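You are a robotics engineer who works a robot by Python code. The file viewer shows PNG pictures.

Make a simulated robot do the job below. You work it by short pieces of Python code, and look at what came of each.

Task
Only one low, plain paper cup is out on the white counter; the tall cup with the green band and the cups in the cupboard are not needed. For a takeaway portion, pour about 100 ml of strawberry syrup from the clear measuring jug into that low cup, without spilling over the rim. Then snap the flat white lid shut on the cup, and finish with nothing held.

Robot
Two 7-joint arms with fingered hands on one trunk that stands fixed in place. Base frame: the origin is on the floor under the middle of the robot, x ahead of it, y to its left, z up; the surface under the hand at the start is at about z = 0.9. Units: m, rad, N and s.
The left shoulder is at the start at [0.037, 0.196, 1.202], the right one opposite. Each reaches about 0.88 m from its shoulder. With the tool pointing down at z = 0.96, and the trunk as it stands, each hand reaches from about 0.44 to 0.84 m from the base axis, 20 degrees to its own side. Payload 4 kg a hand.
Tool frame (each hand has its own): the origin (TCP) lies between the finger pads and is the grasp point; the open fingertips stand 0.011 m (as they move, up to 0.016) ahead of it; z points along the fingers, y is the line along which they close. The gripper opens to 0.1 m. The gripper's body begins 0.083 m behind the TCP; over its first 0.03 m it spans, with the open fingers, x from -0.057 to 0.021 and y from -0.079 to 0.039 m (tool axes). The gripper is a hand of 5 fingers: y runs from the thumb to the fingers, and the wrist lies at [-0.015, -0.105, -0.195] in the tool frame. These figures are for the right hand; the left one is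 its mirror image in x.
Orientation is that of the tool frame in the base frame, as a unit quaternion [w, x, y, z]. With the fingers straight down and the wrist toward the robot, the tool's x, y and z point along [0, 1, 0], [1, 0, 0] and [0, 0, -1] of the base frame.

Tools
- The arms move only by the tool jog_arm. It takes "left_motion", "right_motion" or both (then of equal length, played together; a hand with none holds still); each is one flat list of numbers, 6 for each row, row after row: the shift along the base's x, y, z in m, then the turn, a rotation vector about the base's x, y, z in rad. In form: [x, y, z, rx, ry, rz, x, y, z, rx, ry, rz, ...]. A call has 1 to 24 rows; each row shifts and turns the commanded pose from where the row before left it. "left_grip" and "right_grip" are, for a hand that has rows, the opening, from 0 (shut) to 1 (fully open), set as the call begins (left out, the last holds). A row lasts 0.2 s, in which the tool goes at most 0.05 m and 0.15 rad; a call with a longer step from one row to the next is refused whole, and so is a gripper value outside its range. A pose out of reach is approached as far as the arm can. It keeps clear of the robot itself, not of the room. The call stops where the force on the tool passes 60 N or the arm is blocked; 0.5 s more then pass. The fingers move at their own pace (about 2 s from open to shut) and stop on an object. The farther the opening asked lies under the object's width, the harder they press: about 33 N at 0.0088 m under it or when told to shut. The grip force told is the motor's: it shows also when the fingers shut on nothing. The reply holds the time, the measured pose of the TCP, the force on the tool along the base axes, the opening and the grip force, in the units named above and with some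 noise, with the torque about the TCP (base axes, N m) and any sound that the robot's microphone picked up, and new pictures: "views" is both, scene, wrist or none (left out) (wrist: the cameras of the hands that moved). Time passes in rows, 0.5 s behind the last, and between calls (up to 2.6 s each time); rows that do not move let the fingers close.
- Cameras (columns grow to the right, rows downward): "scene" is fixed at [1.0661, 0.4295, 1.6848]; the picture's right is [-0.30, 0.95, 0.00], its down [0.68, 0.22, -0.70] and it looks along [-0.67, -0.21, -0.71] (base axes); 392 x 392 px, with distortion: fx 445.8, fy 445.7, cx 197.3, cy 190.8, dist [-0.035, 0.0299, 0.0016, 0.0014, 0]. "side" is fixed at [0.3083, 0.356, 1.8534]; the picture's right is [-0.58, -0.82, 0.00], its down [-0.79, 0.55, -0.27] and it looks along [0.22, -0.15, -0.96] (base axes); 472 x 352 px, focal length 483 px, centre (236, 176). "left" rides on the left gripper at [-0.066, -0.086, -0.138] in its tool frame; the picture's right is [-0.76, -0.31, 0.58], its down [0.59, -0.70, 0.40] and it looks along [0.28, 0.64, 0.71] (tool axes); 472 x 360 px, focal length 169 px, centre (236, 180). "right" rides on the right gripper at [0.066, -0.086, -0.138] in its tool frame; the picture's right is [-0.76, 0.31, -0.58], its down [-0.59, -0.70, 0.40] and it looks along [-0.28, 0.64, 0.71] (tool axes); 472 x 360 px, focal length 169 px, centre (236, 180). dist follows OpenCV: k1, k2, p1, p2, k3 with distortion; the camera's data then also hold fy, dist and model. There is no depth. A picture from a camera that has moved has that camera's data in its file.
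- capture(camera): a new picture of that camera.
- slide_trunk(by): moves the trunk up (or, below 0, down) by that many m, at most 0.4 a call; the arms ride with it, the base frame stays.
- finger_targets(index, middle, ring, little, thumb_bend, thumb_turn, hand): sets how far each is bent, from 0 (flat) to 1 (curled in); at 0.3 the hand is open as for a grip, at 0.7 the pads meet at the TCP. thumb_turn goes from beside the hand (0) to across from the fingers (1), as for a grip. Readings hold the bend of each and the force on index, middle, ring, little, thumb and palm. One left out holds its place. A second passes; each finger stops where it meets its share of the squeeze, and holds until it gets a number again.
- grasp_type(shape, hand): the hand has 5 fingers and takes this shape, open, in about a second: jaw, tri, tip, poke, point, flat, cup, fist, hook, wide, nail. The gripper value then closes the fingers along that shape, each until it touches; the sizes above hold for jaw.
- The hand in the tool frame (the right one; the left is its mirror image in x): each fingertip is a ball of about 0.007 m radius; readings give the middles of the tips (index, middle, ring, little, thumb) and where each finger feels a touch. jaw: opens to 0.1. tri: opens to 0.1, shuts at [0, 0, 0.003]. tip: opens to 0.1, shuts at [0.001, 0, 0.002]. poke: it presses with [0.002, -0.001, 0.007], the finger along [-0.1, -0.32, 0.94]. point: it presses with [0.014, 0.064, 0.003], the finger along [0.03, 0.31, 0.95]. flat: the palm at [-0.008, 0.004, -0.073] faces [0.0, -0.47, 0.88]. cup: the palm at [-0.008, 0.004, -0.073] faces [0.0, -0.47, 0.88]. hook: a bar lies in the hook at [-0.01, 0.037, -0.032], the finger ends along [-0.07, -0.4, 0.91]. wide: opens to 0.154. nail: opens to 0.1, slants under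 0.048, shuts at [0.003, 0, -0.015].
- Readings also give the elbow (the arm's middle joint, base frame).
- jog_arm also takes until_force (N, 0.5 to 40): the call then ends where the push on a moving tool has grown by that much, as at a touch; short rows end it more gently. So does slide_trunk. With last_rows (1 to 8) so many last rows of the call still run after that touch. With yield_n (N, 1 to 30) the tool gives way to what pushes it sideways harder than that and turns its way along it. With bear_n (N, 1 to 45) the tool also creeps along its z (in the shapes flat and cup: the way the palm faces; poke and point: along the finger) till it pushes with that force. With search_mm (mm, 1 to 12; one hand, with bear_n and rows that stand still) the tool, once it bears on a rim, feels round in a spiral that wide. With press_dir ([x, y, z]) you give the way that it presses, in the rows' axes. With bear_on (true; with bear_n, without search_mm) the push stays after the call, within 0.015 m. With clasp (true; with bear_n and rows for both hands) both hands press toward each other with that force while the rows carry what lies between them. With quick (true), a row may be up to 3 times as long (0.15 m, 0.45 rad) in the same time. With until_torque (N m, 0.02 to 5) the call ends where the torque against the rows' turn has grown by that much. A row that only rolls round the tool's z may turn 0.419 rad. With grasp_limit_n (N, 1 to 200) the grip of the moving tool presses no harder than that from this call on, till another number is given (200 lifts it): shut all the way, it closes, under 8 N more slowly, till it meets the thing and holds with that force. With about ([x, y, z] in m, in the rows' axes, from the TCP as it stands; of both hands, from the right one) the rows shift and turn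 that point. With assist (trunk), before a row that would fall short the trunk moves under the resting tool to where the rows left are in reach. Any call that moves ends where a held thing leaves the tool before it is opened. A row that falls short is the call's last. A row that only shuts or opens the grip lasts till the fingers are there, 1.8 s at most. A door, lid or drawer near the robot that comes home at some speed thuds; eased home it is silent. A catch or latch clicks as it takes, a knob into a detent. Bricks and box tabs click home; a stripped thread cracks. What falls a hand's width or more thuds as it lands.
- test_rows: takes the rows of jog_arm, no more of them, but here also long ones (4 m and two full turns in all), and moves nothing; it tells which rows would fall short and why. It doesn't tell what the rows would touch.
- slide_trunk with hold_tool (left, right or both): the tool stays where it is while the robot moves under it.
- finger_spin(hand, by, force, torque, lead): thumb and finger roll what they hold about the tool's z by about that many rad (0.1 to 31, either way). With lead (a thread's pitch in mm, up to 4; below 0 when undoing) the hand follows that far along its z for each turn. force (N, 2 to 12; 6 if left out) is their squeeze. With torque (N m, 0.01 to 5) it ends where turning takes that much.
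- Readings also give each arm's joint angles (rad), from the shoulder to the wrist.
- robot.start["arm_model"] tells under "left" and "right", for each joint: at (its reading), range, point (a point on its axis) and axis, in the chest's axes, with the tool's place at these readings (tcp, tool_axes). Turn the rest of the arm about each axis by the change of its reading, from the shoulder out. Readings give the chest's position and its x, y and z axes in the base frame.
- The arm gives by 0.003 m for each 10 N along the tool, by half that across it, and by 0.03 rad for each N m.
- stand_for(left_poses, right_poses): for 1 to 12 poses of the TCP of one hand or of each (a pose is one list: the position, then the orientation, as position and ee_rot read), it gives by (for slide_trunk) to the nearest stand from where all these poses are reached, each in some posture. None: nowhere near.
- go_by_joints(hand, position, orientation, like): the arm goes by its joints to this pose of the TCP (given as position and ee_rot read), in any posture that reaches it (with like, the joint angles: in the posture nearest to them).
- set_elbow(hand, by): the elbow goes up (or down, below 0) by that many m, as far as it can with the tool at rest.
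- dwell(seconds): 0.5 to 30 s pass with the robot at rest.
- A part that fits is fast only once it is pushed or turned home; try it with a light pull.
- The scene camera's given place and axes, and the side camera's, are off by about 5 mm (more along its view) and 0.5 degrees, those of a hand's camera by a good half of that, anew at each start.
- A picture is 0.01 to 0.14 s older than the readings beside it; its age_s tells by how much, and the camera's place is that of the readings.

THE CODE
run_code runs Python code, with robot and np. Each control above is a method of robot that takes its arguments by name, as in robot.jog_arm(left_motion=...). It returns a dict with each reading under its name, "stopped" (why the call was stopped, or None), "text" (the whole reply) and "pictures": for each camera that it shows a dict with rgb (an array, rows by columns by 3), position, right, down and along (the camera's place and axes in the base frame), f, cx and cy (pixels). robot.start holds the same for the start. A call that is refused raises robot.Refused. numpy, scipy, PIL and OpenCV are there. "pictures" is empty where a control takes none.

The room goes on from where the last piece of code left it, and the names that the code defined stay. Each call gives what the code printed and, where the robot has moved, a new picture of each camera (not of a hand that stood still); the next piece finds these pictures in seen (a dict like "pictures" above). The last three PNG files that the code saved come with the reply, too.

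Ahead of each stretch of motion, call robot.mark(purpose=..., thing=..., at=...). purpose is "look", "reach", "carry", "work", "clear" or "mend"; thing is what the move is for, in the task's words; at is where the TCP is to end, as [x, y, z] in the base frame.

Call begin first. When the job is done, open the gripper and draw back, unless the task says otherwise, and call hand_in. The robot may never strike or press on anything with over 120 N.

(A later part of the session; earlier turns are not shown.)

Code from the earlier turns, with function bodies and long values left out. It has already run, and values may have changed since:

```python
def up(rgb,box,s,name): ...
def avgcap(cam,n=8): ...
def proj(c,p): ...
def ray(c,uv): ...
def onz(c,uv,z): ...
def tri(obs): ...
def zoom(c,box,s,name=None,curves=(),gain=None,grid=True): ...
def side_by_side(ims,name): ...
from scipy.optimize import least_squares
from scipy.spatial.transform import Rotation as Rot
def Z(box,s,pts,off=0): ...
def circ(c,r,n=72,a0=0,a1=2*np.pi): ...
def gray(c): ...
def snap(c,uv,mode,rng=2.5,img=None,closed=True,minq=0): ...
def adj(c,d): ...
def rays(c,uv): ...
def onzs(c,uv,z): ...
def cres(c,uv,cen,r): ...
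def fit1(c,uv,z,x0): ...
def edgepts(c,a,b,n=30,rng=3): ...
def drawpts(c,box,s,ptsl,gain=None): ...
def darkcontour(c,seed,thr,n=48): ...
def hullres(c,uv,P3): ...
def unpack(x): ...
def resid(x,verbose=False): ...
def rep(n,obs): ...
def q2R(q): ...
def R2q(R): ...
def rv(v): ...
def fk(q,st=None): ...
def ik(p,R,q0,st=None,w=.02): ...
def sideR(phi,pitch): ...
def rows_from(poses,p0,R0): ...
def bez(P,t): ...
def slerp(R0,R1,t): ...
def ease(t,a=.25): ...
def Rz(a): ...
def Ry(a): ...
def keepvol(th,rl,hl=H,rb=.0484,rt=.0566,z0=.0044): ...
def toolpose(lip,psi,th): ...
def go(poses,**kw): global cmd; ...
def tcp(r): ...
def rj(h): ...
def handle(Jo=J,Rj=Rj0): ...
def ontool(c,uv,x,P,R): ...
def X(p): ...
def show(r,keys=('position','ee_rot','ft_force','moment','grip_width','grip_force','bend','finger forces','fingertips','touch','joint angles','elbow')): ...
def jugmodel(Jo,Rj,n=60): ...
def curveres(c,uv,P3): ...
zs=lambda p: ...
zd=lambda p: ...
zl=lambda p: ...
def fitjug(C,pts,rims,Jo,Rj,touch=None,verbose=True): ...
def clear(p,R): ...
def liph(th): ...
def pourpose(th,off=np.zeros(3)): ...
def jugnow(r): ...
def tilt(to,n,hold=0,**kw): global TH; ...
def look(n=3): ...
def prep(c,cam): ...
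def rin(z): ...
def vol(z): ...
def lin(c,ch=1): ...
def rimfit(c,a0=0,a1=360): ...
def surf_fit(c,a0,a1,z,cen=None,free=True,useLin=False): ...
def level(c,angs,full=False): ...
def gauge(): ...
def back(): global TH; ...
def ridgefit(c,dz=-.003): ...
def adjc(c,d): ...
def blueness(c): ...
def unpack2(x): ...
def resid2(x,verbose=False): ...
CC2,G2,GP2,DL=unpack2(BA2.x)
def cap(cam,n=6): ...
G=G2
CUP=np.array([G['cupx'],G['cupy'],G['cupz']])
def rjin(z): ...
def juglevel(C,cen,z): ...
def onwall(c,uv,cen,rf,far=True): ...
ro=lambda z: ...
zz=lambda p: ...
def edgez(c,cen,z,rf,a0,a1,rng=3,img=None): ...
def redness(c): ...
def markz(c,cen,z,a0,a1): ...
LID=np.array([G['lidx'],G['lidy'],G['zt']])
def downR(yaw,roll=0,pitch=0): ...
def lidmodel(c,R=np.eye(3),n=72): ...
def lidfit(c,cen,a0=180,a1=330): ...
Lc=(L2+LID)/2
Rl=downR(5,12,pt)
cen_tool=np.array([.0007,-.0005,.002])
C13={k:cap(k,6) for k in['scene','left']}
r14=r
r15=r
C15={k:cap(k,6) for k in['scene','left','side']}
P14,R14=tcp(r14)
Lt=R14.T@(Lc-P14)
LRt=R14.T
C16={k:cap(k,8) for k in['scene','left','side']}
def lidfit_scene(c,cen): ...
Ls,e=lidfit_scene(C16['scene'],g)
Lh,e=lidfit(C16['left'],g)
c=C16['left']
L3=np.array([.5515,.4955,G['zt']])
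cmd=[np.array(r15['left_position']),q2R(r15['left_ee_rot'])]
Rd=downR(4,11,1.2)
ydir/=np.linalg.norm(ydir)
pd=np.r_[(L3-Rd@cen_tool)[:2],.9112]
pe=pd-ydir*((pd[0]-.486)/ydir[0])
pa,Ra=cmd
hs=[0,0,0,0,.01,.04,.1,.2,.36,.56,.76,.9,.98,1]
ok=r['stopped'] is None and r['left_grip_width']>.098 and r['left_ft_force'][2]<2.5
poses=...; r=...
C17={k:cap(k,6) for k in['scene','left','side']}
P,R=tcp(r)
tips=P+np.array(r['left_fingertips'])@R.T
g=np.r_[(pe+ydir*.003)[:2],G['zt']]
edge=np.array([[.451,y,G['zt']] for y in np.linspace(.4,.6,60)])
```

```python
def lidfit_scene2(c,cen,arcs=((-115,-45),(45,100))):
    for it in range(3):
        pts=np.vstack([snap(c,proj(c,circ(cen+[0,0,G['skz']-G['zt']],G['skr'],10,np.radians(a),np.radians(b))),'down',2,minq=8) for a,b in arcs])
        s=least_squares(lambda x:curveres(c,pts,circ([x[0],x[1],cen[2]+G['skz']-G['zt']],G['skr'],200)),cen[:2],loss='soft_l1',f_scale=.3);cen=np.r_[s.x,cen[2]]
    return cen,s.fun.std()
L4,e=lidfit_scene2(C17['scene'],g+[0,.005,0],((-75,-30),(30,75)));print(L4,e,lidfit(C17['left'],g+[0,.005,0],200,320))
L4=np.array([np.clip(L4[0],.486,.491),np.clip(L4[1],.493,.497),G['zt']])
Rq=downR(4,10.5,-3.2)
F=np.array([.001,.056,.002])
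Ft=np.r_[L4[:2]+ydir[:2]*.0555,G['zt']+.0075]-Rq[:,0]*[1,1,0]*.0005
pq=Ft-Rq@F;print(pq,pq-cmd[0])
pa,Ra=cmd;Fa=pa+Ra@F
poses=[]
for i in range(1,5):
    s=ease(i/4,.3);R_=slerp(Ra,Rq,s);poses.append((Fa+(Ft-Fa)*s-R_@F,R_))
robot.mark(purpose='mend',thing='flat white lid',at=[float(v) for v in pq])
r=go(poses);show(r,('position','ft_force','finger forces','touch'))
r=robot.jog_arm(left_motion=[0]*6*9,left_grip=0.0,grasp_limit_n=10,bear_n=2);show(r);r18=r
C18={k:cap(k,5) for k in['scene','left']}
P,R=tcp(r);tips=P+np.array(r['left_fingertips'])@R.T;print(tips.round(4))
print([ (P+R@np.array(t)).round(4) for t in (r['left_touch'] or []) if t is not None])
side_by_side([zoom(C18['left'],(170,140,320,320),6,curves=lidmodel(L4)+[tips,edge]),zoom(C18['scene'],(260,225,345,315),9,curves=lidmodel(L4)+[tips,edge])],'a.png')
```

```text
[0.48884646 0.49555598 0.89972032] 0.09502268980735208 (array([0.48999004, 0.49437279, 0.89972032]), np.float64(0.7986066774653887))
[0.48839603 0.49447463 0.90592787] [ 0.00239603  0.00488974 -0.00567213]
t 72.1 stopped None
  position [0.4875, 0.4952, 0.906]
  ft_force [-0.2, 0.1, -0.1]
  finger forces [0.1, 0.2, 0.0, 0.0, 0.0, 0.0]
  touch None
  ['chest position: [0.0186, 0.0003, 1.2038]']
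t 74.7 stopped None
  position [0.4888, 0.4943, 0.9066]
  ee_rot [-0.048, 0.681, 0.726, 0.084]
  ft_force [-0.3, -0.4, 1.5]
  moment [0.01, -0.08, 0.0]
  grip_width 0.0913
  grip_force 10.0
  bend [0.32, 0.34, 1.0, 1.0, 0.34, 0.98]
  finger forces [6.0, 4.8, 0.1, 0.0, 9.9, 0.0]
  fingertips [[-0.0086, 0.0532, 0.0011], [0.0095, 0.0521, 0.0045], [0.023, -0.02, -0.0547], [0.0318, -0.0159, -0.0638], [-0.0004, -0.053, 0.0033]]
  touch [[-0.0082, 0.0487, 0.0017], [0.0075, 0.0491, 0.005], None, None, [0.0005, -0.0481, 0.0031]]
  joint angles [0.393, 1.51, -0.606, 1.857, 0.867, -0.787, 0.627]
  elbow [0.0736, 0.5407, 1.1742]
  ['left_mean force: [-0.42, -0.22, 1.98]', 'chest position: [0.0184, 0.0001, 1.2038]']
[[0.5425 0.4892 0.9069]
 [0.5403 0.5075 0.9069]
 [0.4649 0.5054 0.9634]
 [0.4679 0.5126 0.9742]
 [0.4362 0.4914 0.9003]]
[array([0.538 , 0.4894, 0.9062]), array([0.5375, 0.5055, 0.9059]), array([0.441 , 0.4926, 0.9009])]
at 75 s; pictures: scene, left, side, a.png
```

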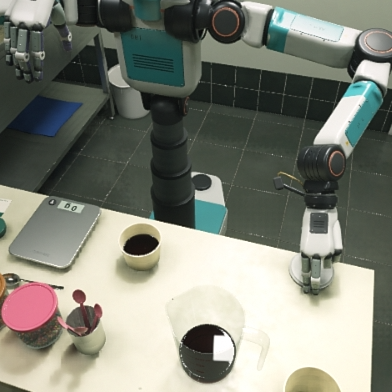

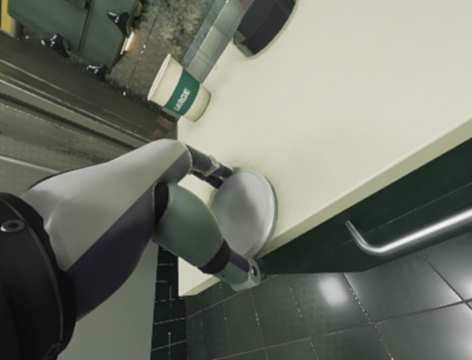

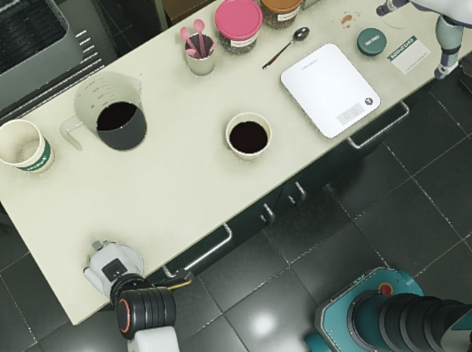

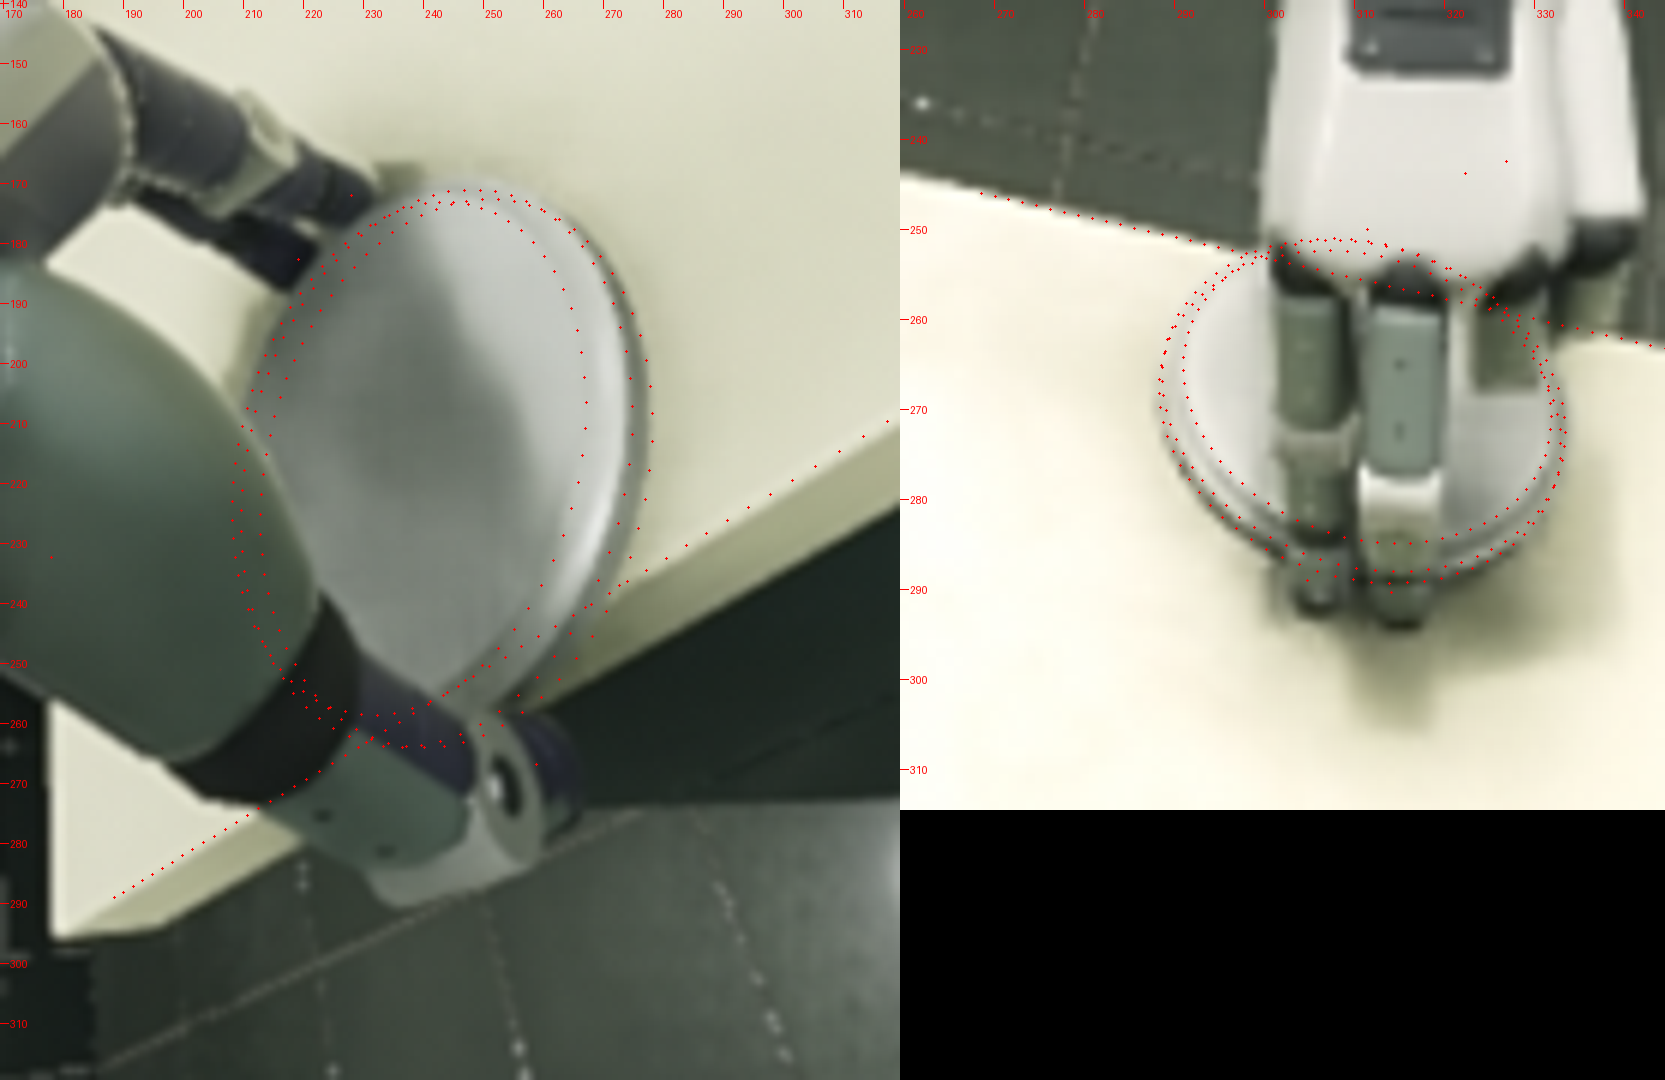

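```python
L5,e=lidfit_scene2(C18['scene'],L4,((-75,-30),(30,75)));print(L5,e)
P18,R18=tcp(r18);Lt=R18.T@(L5-P18);LRt=R18.T;print('lid in tool',Lt)
cmd=[P18-[0,0,.0006],Rq.copy()]
robot.mark(purpose='carry',thing='flat white lid',at=[float(CUP[0]),float(CUP[1]),float(CUP[2]+.004)])
pa,Ra=cmd
r=go([(pa+[dx,dy,h],Ra) for dx,dy,h in((0,0,.001),(0,0,.004),(0,0,.009),(.001,0,.014),(.005,-.001,.019),(.011,-.003,.023),(.017,-.006,.026),(.02,-.008,.027))]);show(r);r19=r
C19={k:cap(k,6) for k in['scene','left','side']}
P,R=tcp(r);tips=P+np.array(r['left_fingertips'])@R.T
side_by_side([zoom(C19['left'],(170,140,320,320),6,curves=lidmodel(P+R@Lt,R@LRt)+[tips]),zoom(C19['scene'],(260,225,345,315),9,curves=lidmodel(P+R@Lt,R@LRt)+[tips])],'a.png')
```

```text
[0.49008584 0.4961869  0.89972032] 0.07437087866661923
lid in tool [0.00049638 0.00100279 0.00716183]
t 76.6 stopped None
  position [0.5079, 0.4862, 0.9325]
  ee_rot [-0.048, 0.681, 0.726, 0.084]
  ft_force [-0.1, -0.5, 1.0]
  moment [0.0, 0.0, 0.01]
  grip_width 0.0912
  grip_force 10.0
  bend [0.32, 0.34, 1.0, 1.0, 0.34, 0.98]
  finger forces [5.8, 4.2, 0.0, 0.0, 9.9, 0.0]
  fingertips [[-0.0086, 0.0532, 0.0011], [0.0095, 0.0521, 0.0045], [0.023, -0.02, -0.0547], [0.0318, -0.0159, -0.0638], [-0.0004, -0.053, 0.0033]]
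  touch [[-0.0084, 0.0495, 0.0018], [0.0076, 0.0466, 0.004], None, None, [0.0016, -0.0481, 0.0021]]
  joint angles [0.476, 1.436, -0.559, 1.834, 0.913, -0.915, 0.532]
  elbow [0.0872, 0.5317, 1.1544]
  ['chest position: [0.0186, 0.0003, 1.2038]']
at 77 s; pictures: scene, left, side, a.png
```

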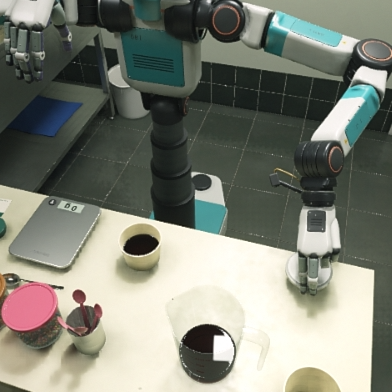

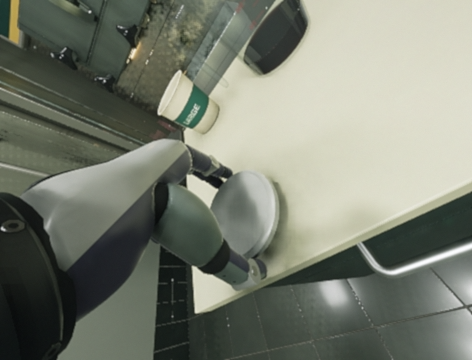

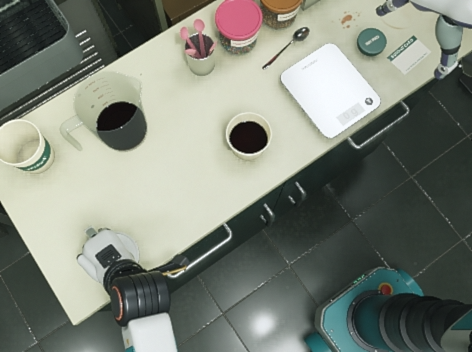

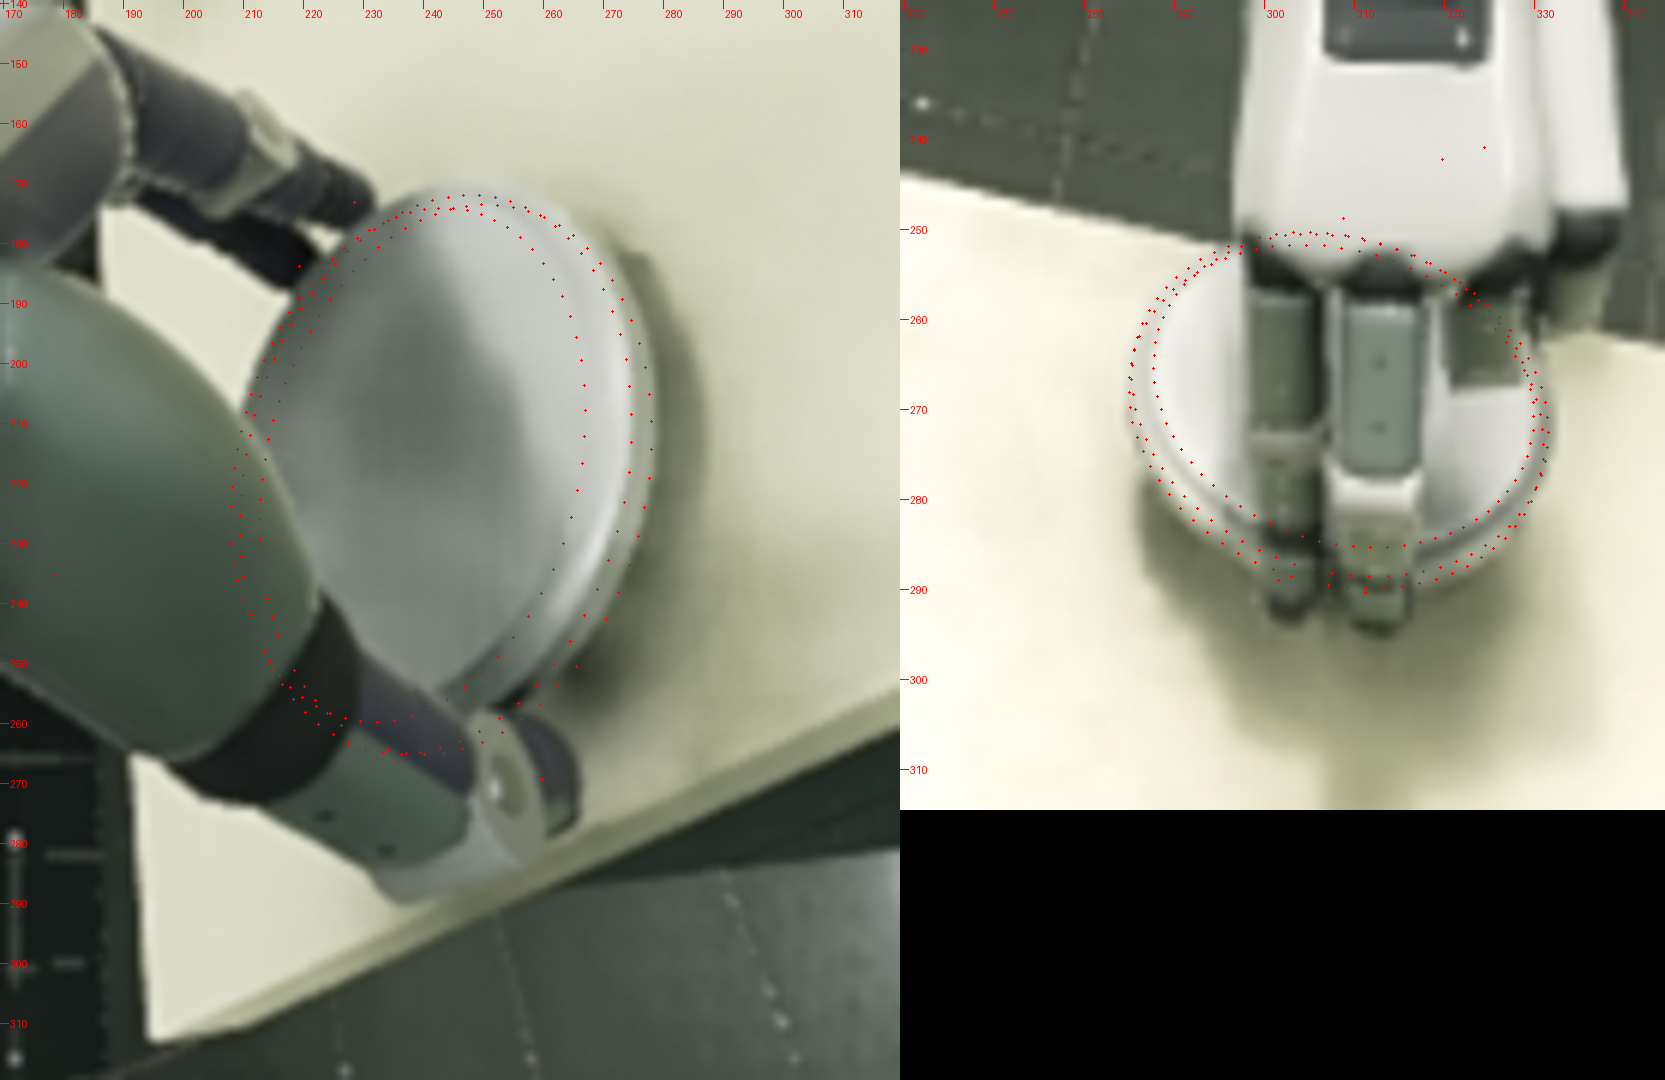

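```python
RIMTOP=CUP[2]+.0012
Rc_=Rz(-6)@Rq
pc=np.r_[CUP[:2],RIMTOP+.012]-Rc_@Lt
pa,Ra=cmd;N=16
poses=[(bez([pa,pa+[.035,-.06,.07],pc+[0,.10,.05],pc+[0,0,.03],pc],ease(i/N,.3)),slerp(Ra,Rc_,ease(i/N,.3))) for i in range(1,N+1)]
for p,R in poses:print(p.round(3),end=' ')
rows=rows_from(poses,*cmd);mx=np.linalg.norm(np.reshape(rows,(-1,2,3)),axis=2).max(0);print(mx)
t=robot.test_rows(left_motion=rows_from(poses+[(pc-[0,0,.02],Rc_)],*cmd))['text'];print(t);assert 'every row' in t
robot.mark(purpose='carry',thing='flat white lid',at=[float(v) for v in pc-[0,0,.016]])
r=go(poses+[poses[-1]]);show(r);r20=r
C20={k:cap(k,8) for k in['scene','left','side','right']}
P,R=tcp(r);print('err',P-pc,np.degrees(Rot.from_matrix(R@Rc_.T).as_rotvec()))
lm=lidmodel(P+R@Lt,R@LRt);cm=[circ(CUP,.045),circ(np.r_[CUP[:2],G['zt']],.0365)]
side_by_side([zoom(C20['left'],(180,150,330,300),6,curves=lm+cm),zoom(C20['scene'],(105,200,175,280),11,curves=lm+cm)],'a.png')
side_by_side([zoom(C20['side'],(210,95,285,170),10,curves=lm+cm),zoom(C20['right'],(80,135,150,205),11,curves=lm+cm)],'b.png')
```

```text
[0.51  0.484 0.936] [0.514 0.476 0.943] [0.519 0.462 0.955] [0.526 0.437 0.969] [0.534 0.401 0.984] [0.54  0.358 0.997] [0.544 0.315 1.005] [0.548 0.273 1.01 ] [0.55  0.234 1.011] [0.551 0.201 1.009] [0.552 0.174 1.004] [0.553 0.156 0.997] [0.553 0.147 0.991] [0.553 0.144 0.986] [0.553 0.143 0.982] [0.553 0.143 0.981] [0.04453995 0.00934998]
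every row is in reach
left fingertips at the last pose, as now bent (base frame): [[0.605, 0.132, 0.961], [0.604, 0.151, 0.961], [0.529, 0.157, 1.017], [0.533, 0.164, 1.027], [0.499, 0.146, 0.954]]
t 80.1 stopped None
  position [0.5507, 0.1435, 0.9791]
  ee_rot [-0.042, 0.717, 0.691, 0.084]
  ft_force [0.4, -0.1, 0.8]
  moment [-0.03, 0.02, 0.02]
  grip_width 0.0912
  grip_force 10.3
  bend [0.32, 0.34, 1.0, 1.0, 0.34, 0.98]
  finger forces [4.7, 4.9, 0.0, 0.0, 9.3, 0.0]
  fingertips [[-0.0078, 0.0526, 0.0009], [0.0095, 0.0521, 0.0045], [0.0228, -0.0197, -0.0548], [0.0321, -0.0172, -0.0634], [-0.0004, -0.053, 0.0033]]
  touch [[-0.007, 0.0495, 0.0025], [0.0084, 0.0471, 0.0041], None, None, [0.0014, -0.0479, 0.0035]]
  joint angles [0.969, 0.613, -0.853, 2.016, 0.476, -1.742, 0.787]
  elbow [0.2802, 0.3773, 1.037]
  ['chest position: [0.0187, 0.0001, 1.2034]']
err [-0.00192258  0.00028536 -0.002182  ] [-0.22327379 -0.04492495  0.16726787]
at 80 s; pictures: scene, left, side, a.png, b.png
```

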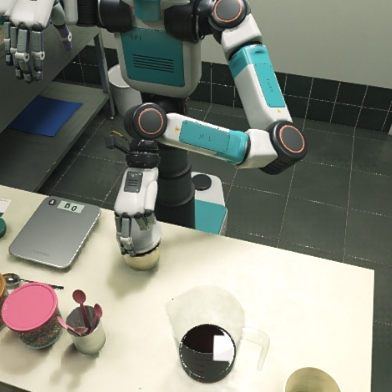

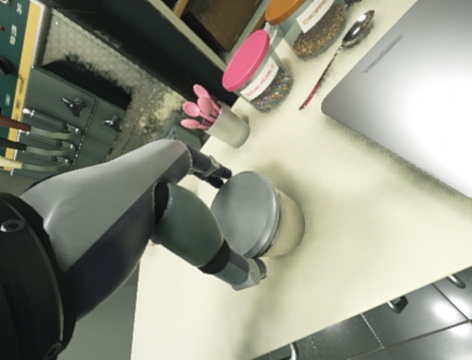

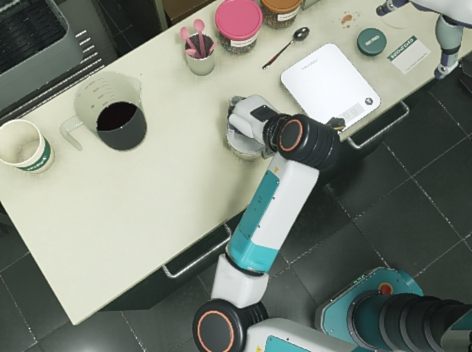

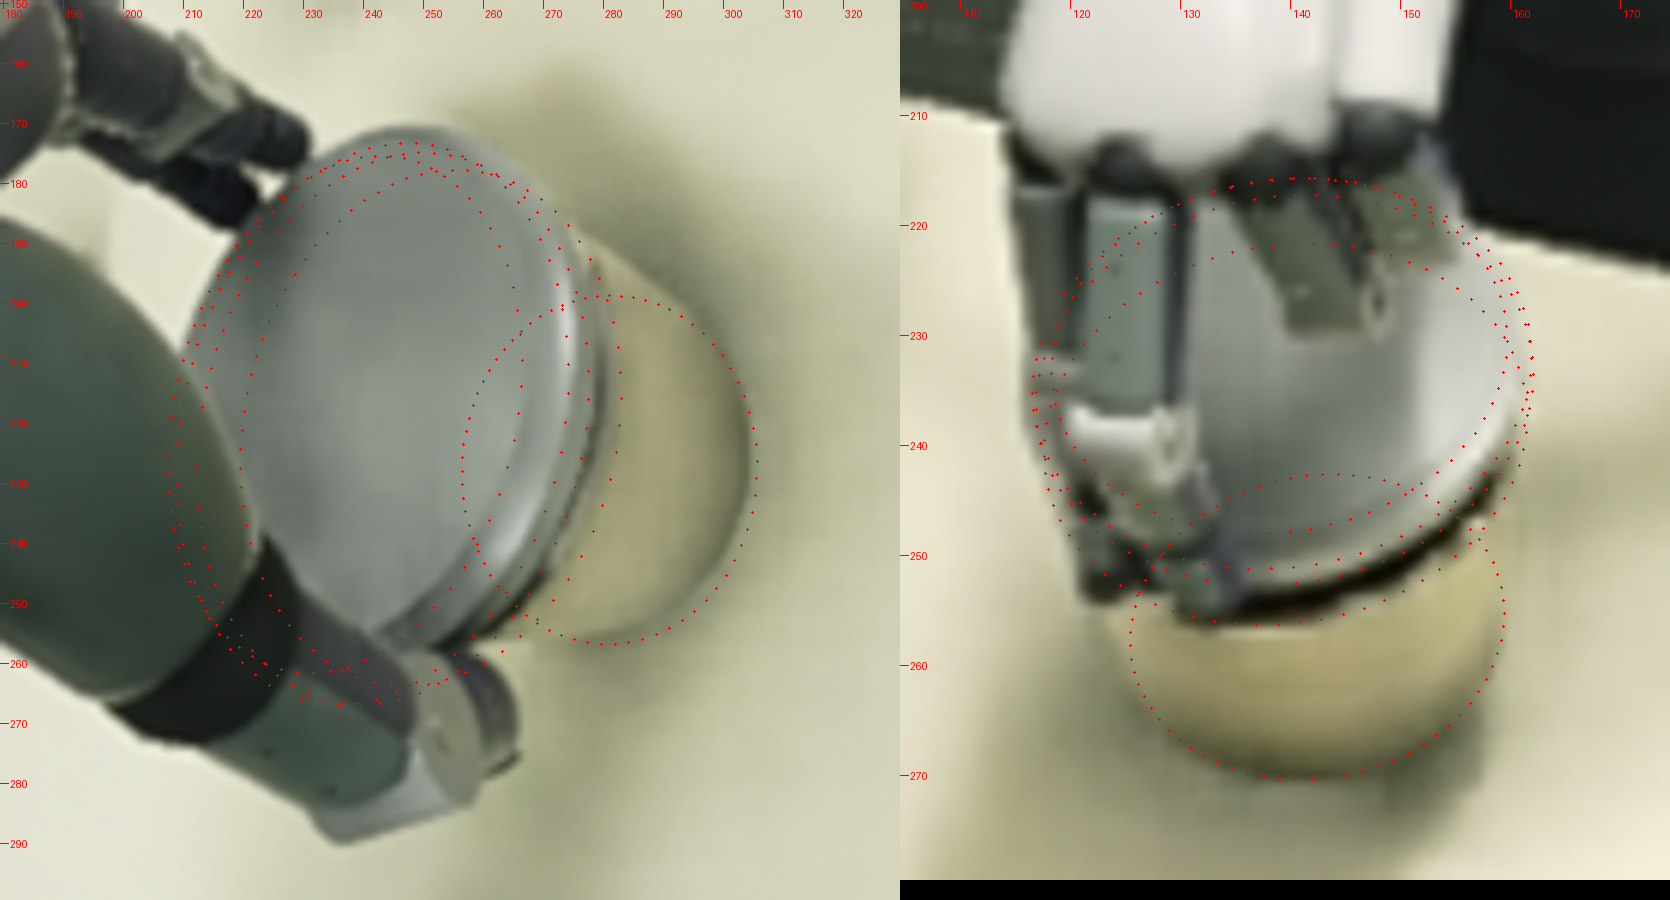

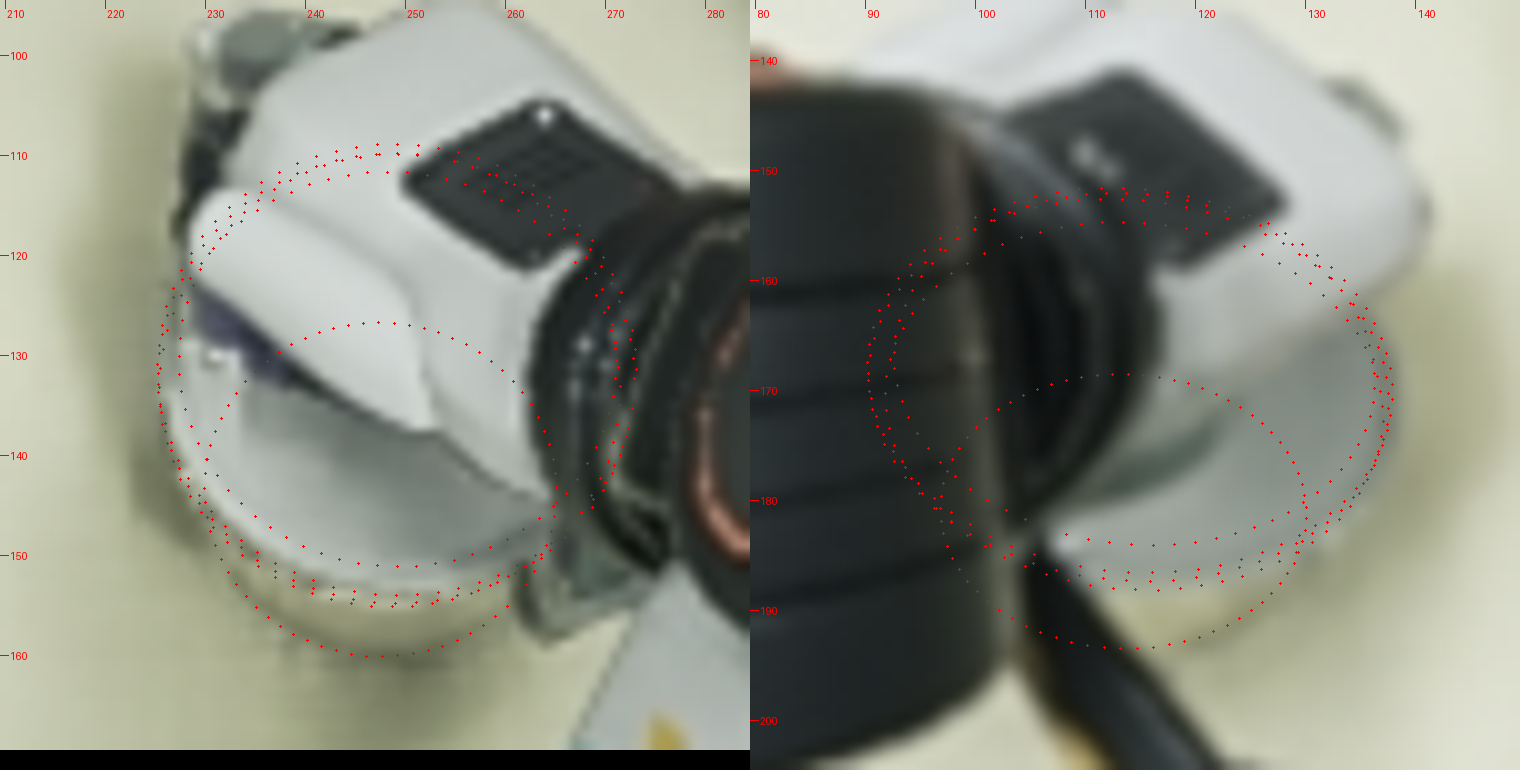

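```python
Lm=P+R@Lt;print('model offset',Lm-CUP)
hs_=G['skz']-G['zt'];ht_=G['lidz']-G['zt']
def arc(c,cen,r_,a0,a1,mode,n=14,rng=1.8,img=None,minq=5): return snap(c,proj(c,circ(cen,r_,n,np.radians(a0),np.radians(a1))),mode,rng,img=img,minq=minq)
obs=[('scene',arc(C20['scene'],Lm,G['skr'],20,85,'down'),0,G['skr']),
     ('scene',arc(C20['scene'],Lm+[0,0,ht_],G['lidr'],20,130,'down',rng=1.2),ht_,G['lidr']),
     ('scene',arc(C20['scene'],Lm+[0,0,hs_],G['skr'],120,165,'down',8),hs_,G['skr']),
     ('side',arc(C20['side'],Lm+[0,0,hs_],G['skr'],70,170,'down',rng=1.5),hs_,G['skr'])]
for k,uv,h,r_ in obs: print(k,len(uv),curveres(C20[k],uv,circ(Lm+[0,0,h],r_,200)).round(1))
s=least_squares(lambda x:np.concatenate([curveres(C20[k],uv,circ(Lm+x+[0,0,h],r_,200)) for k,uv,h,r_ in obs]+[[x[2]/.003]]),np.zeros(3),loss='soft_l1',f_scale=.3);print('fixed cams',s.x.round(4))
# cup rim still where it was?
uv=arc(C20['scene'],CUP,G['cupr'],10,80,'ridge');print('rim',curveres(C20['scene'],uv,circ(CUP,G['cupr'],200)).round(1))
side_by_side([zoom(C20['left'],(225,160,315,270),9,gain=(40,220)),drawpts(C20['scene'],(112,212,168,275),14,[o[1] for o in obs if o[0]=='scene'])],'a.png')
```

```text
model offset [-0.0019222   0.00026279  0.01101245]
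scene 13 [-0.2 -0.1 -0.2  0.1  0.1  0.3  0.4  0.4  0.5  0.5  0.7  0.8  1.1]
scene 6 [-0.1  0.2  0.4  0.7  1.   1.1]
scene 2 [-1.2 -0.7]
side 12 [ 0.5  0.3 -0.8  0.7  0.7  0.6  0.8  0.7  0.9 -1.2  0.5 -0.9]
fixed cams [ 0.0001 -0.0011  0.0003]
rim [-1.6 -1.4 -1.4 -1.5 -1.4 -1.  -0.3 -0.7 -0.8 -0.4 -0.1 -1.7 -1.5 -0.1]
at 80 s; pictures: a.png
```

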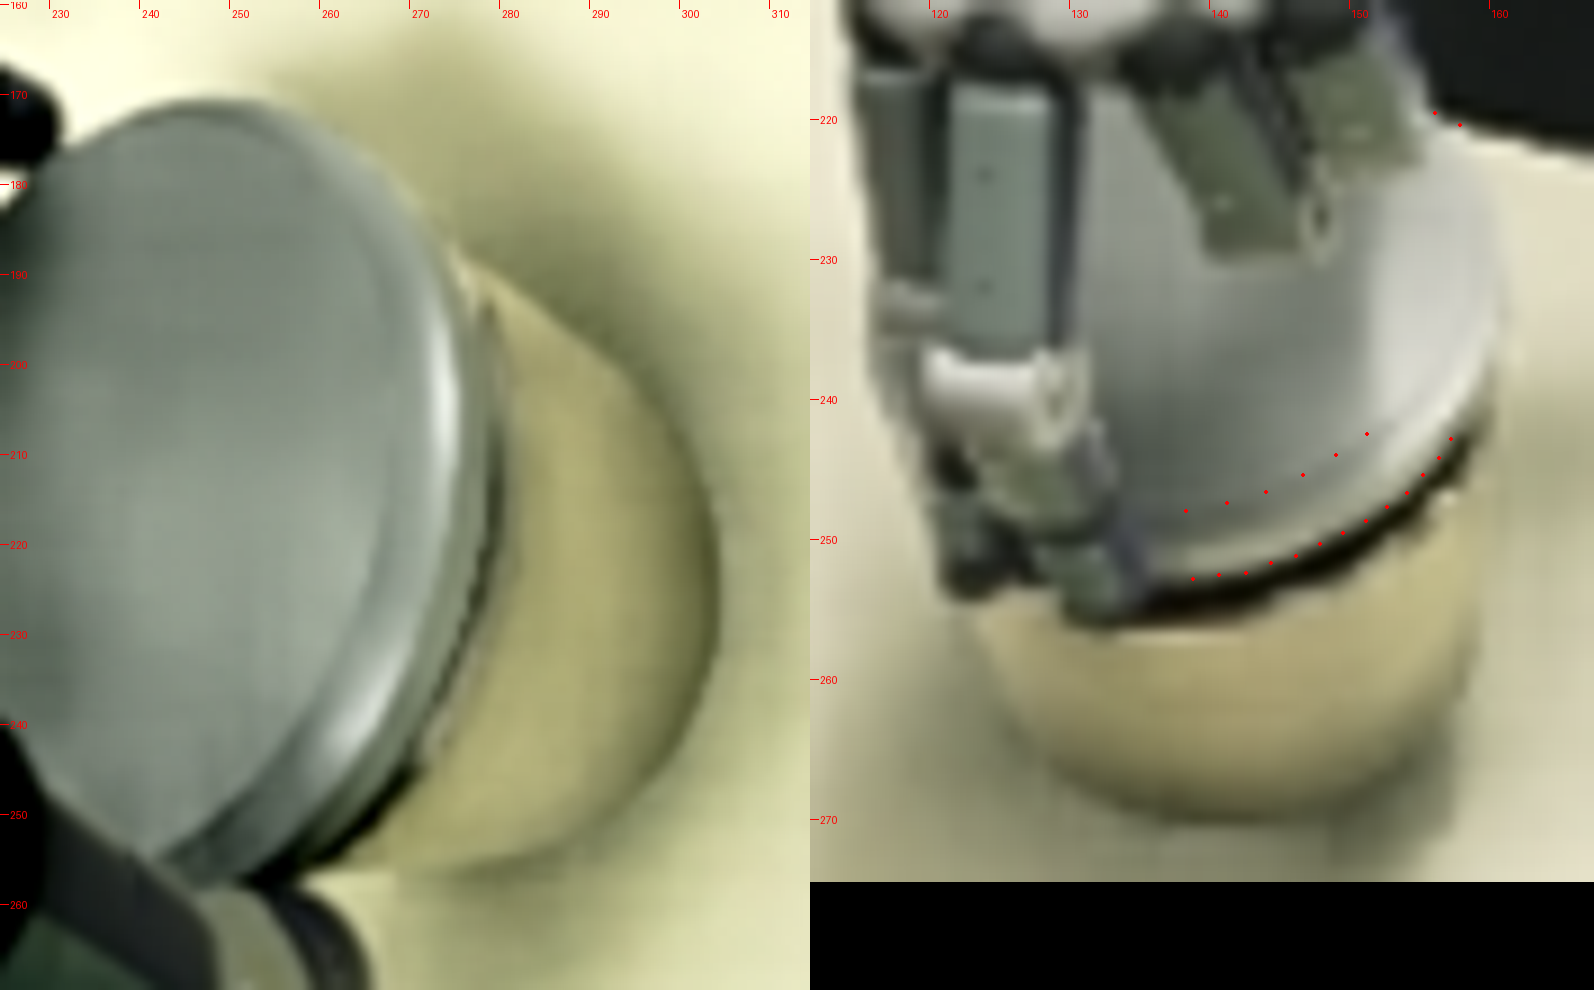

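```python
c=C20['left'];zq=lambda p:Z((225,160),9,p)
cupsil=snap(c,zq([(490,266),(530,295),(570,325),(610,357),(660,410),(700,480),(720,570),(712,660),(680,750),(620,820),(540,858),(460,870),(400,873)]),'abs',1.5,closed=False)
for rb in(.0365,.037):
  for rt in(.0432,.044):
    f=least_squares(lambda x:hullres(c,cupsil,np.vstack([circ([x[0],x[1],G['zt']],rb,90),circ([x[0],x[1],CUP[2]-.002],rt,90)])),CUP[:2],loss='soft_l1',f_scale=.3);print('cup by wall',rb,rt,(f.x-CUP[:2]).round(4),f.fun.std().round(2))
lsil=snap(c,zq([(90,135),(150,108),(210,98),(270,103),(330,125),(390,170)]),'abs',1.5,closed=False)
lbot=snap(c,zq([(480,360),(488,430),(485,520),(470,610),(443,700),(400,775),(350,825),(300,850)]),'abs',1.5,closed=False)
ltop=snap(c,zq([(340,240),(375,330),(388,420),(380,510),(355,600),(318,680),(270,750),(215,812)]),'abs',1.5,closed=False)
def lr(x):
    Rr=rv([x[3],x[4],0]);o=Lm+x[:3]
    ci=lambda h,r_:o+circ([0,0,h],r_,120)@Rr.T
    return np.r_[hullres(c,lsil,np.vstack([ci(0,G['skr']),ci(hs_,G['skr']),ci(ht_,G['lidr'])])),curveres(c,lbot,ci(0,G['skr'])),curveres(c,ltop,ci(ht_,G['lidr'])),x[2]/.002,x[3]/.03,x[4]/.03]
f=least_squares(lr,np.zeros(5),loss='soft_l1',f_scale=.5,x_scale=[.001]*3+[.02]*2);print('lid',(Lm+f.x[:3]-CUP).round(4),np.degrees(f.x[3:]).round(1),f.fun.round(1))
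f=least_squares(lambda x:lr(np.r_[x,0,0,0]),np.zeros(2),loss='soft_l1',f_scale=.5);print('lid xy only',((Lm-CUP)[:2]+f.x).round(4),f.fun.round(1))
```

```text
cup by wall 0.0365 0.0432 [ 0.0025 -0.0008] 0.36
cup by wall 0.0365 0.044 [ 0.0026 -0.0006] 0.28
cup by wall 0.037 0.0432 [ 0.003  -0.0004] 0.38
cup by wall 0.037 0.044 [ 0.003  -0.0002] 0.3
lid [ 0.0006 -0.0023  0.011 ] [0.4 0.1] [ 0.1  0.1 -0.2 -0.1  0.1 -0.7  0.1 -0.2 -0.2 -1.5 -0.2 -0.1 -0.1  0.1
 -0.1  0.5  0.4  0.4  0.   0.3  0.1]
lid xy only [ 0.0005 -0.0024] [ 0.1  0.  -0.3 -0.2  0.1 -0.7  0.1 -0.2 -0.1 -1.5 -0.1 -0.2 -0.3  0.
 -0.1  0.5  0.5  0.5  0.   0.   0. ]
at 80 s; pictures: none, as the robot has not moved
```

```python
goal=P[:2]+[.002,.0012]
pa,Ra=cmd
robot.mark(purpose='carry',thing='flat white lid',at=[float(goal[0]),float(goal[1]),float(P[2]-.012)])
d1=np.array([.002,.0012,-.005])
r=go([(pa+d1*s,Ra) for s in(.4,.85,1)]);Pn,_=tcp(r);e=goal-Pn[:2];print(Pn,e,r['left_ft_force'])
pa,Ra=cmd;e=np.clip(e,-.002,.002)*.8
r=go([(pa+np.r_[e,-.0015*i],Ra) for i in range(1,11)],until_force=6);show(r);r21=r
C21={k:cap(k,6) for k in['scene','left','side']}
P,R=tcp(r);Lm=P+R@Lt;print('lid bottom vs rim',Lm-CUP,goal-P[:2])
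side_by_side([zoom(C21['left'],(200,160,315,275),8,gain=(40,220)),zoom(C21['scene'],(112,212,168,275),14)],'a.png')
```

```text
[0.5535 0.1439 0.9759] [-0.0008  0.0008] [0.7, 0.8, 0.7]
t 83.5 stopped None
  position [0.5533, 0.1449, 0.9616]
  ee_rot [-0.039, 0.717, 0.691, 0.086]
  ft_force [-0.2, -1.0, 3.9]
  moment [-0.04, -0.11, -0.04]
  grip_width 0.0929
  grip_force 10.4
  bend [0.32, 0.34, 1.0, 1.0, 0.33, 0.98]
  finger forces [5.4, 4.9, 0.0, 0.0, 9.5, 0.0]
  fingertips [[-0.0087, 0.0527, 0.0008], [0.008, 0.0527, 0.0036], [0.0228, -0.0197, -0.0548], [0.0321, -0.0172, -0.0634], [-0.0003, -0.0529, 0.0033]]
  touch [[-0.0085, 0.0495, 0.0004], [0.0072, 0.0475, 0.0046], None, None, [0.0014, -0.0479, 0.0037]]
  joint angles [0.935, 0.62, -0.864, 2.004, 0.447, -1.698, 0.791]
  elbow [0.2723, 0.3757, 1.0283]
  ['chest position: [0.0183, -0.0001, 1.2035]', 'heard: snap']
lid bottom vs rim [ 0.00072723  0.00165121 -0.00647974] [-0.0006 -0.0002]
at 83 s; pictures: scene, left, side, a.png
```

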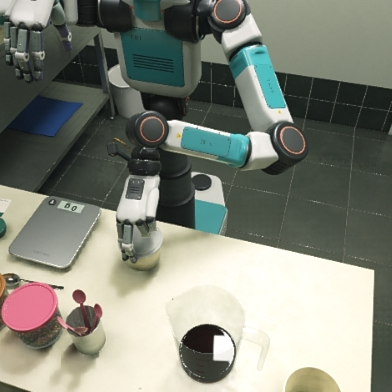

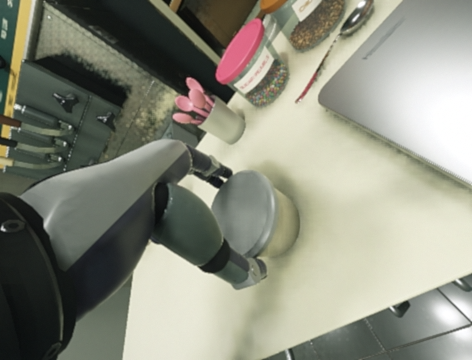

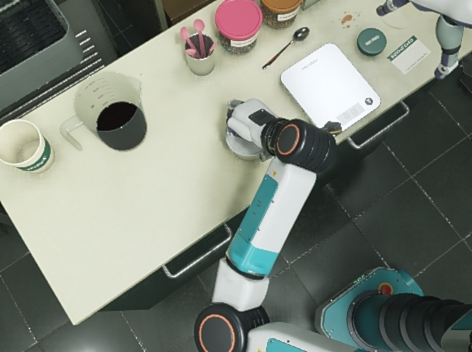

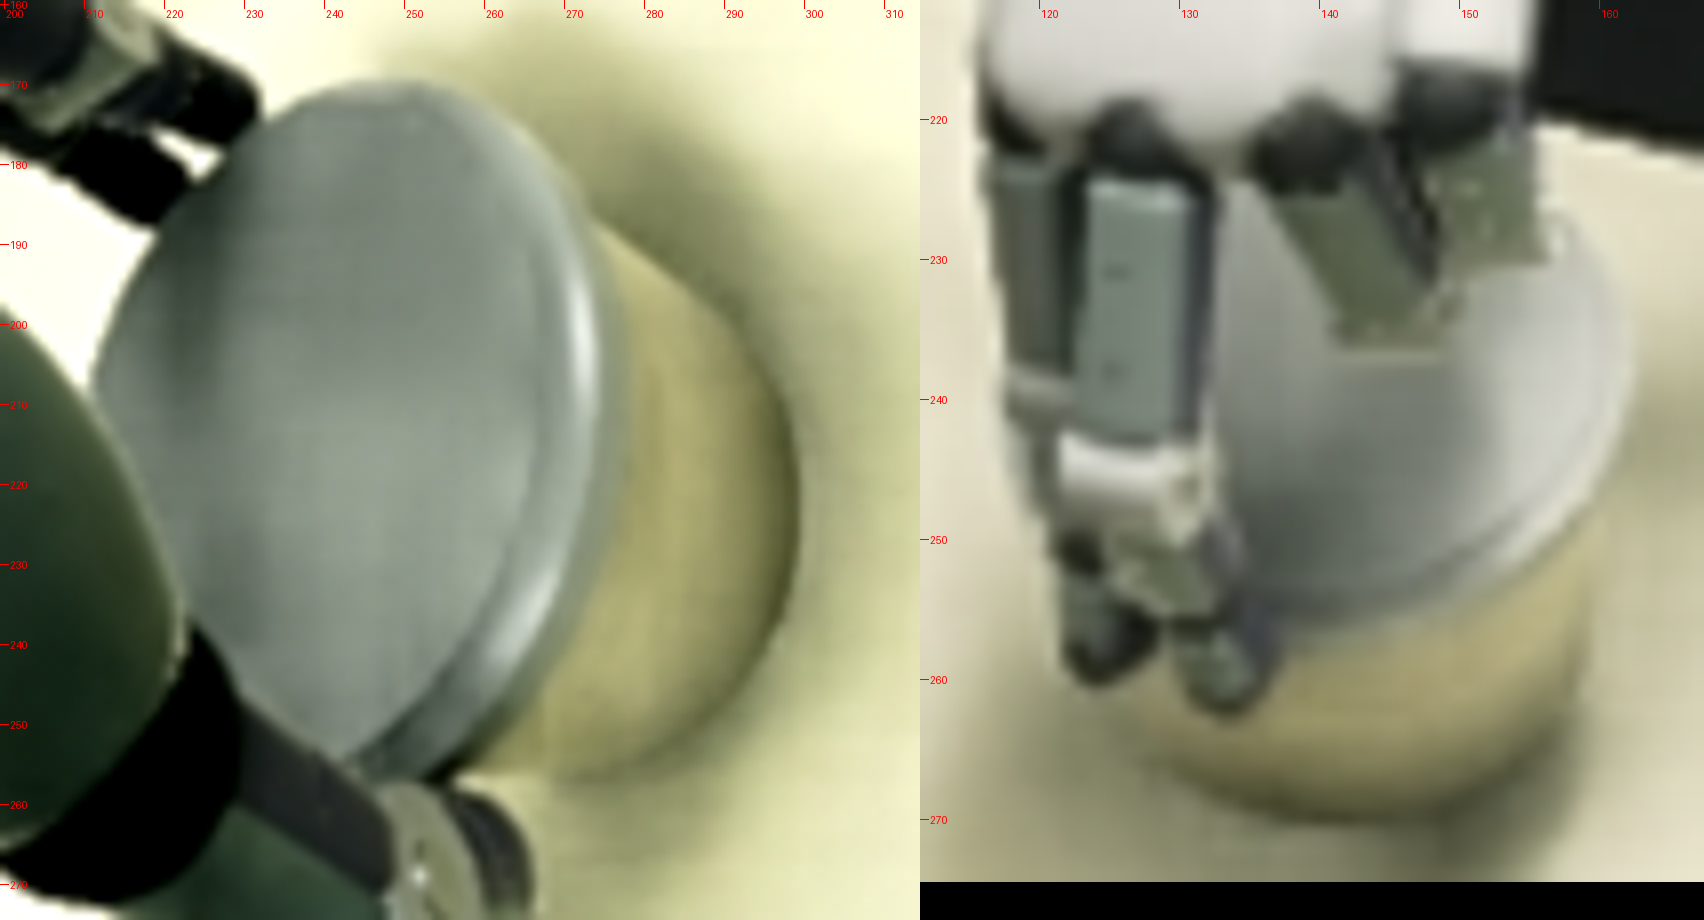

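```python
pa,Ra=cmd
robot.mark(purpose='work',thing='snap the flat white lid shut',at=[float(v) for v in P-[0,0,.001]])
r=go([(pa-[0,0,.001*i],Ra) for i in(1,2,3,3)],until_force=8);show(r);r22=r
C22={k:cap(k,6) for k in['scene','left']}
side_by_side([zoom(C22['left'],(200,160,315,275),8,gain=(40,220)),zoom(C22['scene'],(112,212,168,275),14)],'a.png')
```

```text
t 84.4 stopped None
  position [0.5528, 0.1441, 0.9623]
  ee_rot [-0.039, 0.717, 0.691, 0.087]
  ft_force [0.0, 0.7, 6.4]
  moment [0.01, -0.16, -0.03]
  grip_width 0.0926
  grip_force 9.7
  bend [0.32, 0.34, 1.0, 1.0, 0.33, 0.98]
  finger forces [6.1, 5.5, 0.1, 0.0, 8.9, 0.0]
  fingertips [[-0.0087, 0.0527, 0.0008], [0.008, 0.0527, 0.0036], [0.0228, -0.0197, -0.0548], [0.0321, -0.0172, -0.0634], [-0.0003, -0.0529, 0.0033]]
  touch [[-0.0081, 0.0498, 0.0007], [0.0069, 0.0466, 0.0044], None, None, [0.0005, -0.0479, 0.0031]]
  joint angles [0.932, 0.62, -0.864, 2.005, 0.442, -1.695, 0.794]
  elbow [0.2739, 0.3777, 1.0296]
  ['chest position: [0.0181, -0.0, 1.2035]']
at 84 s; pictures: scene, side, a.png
```

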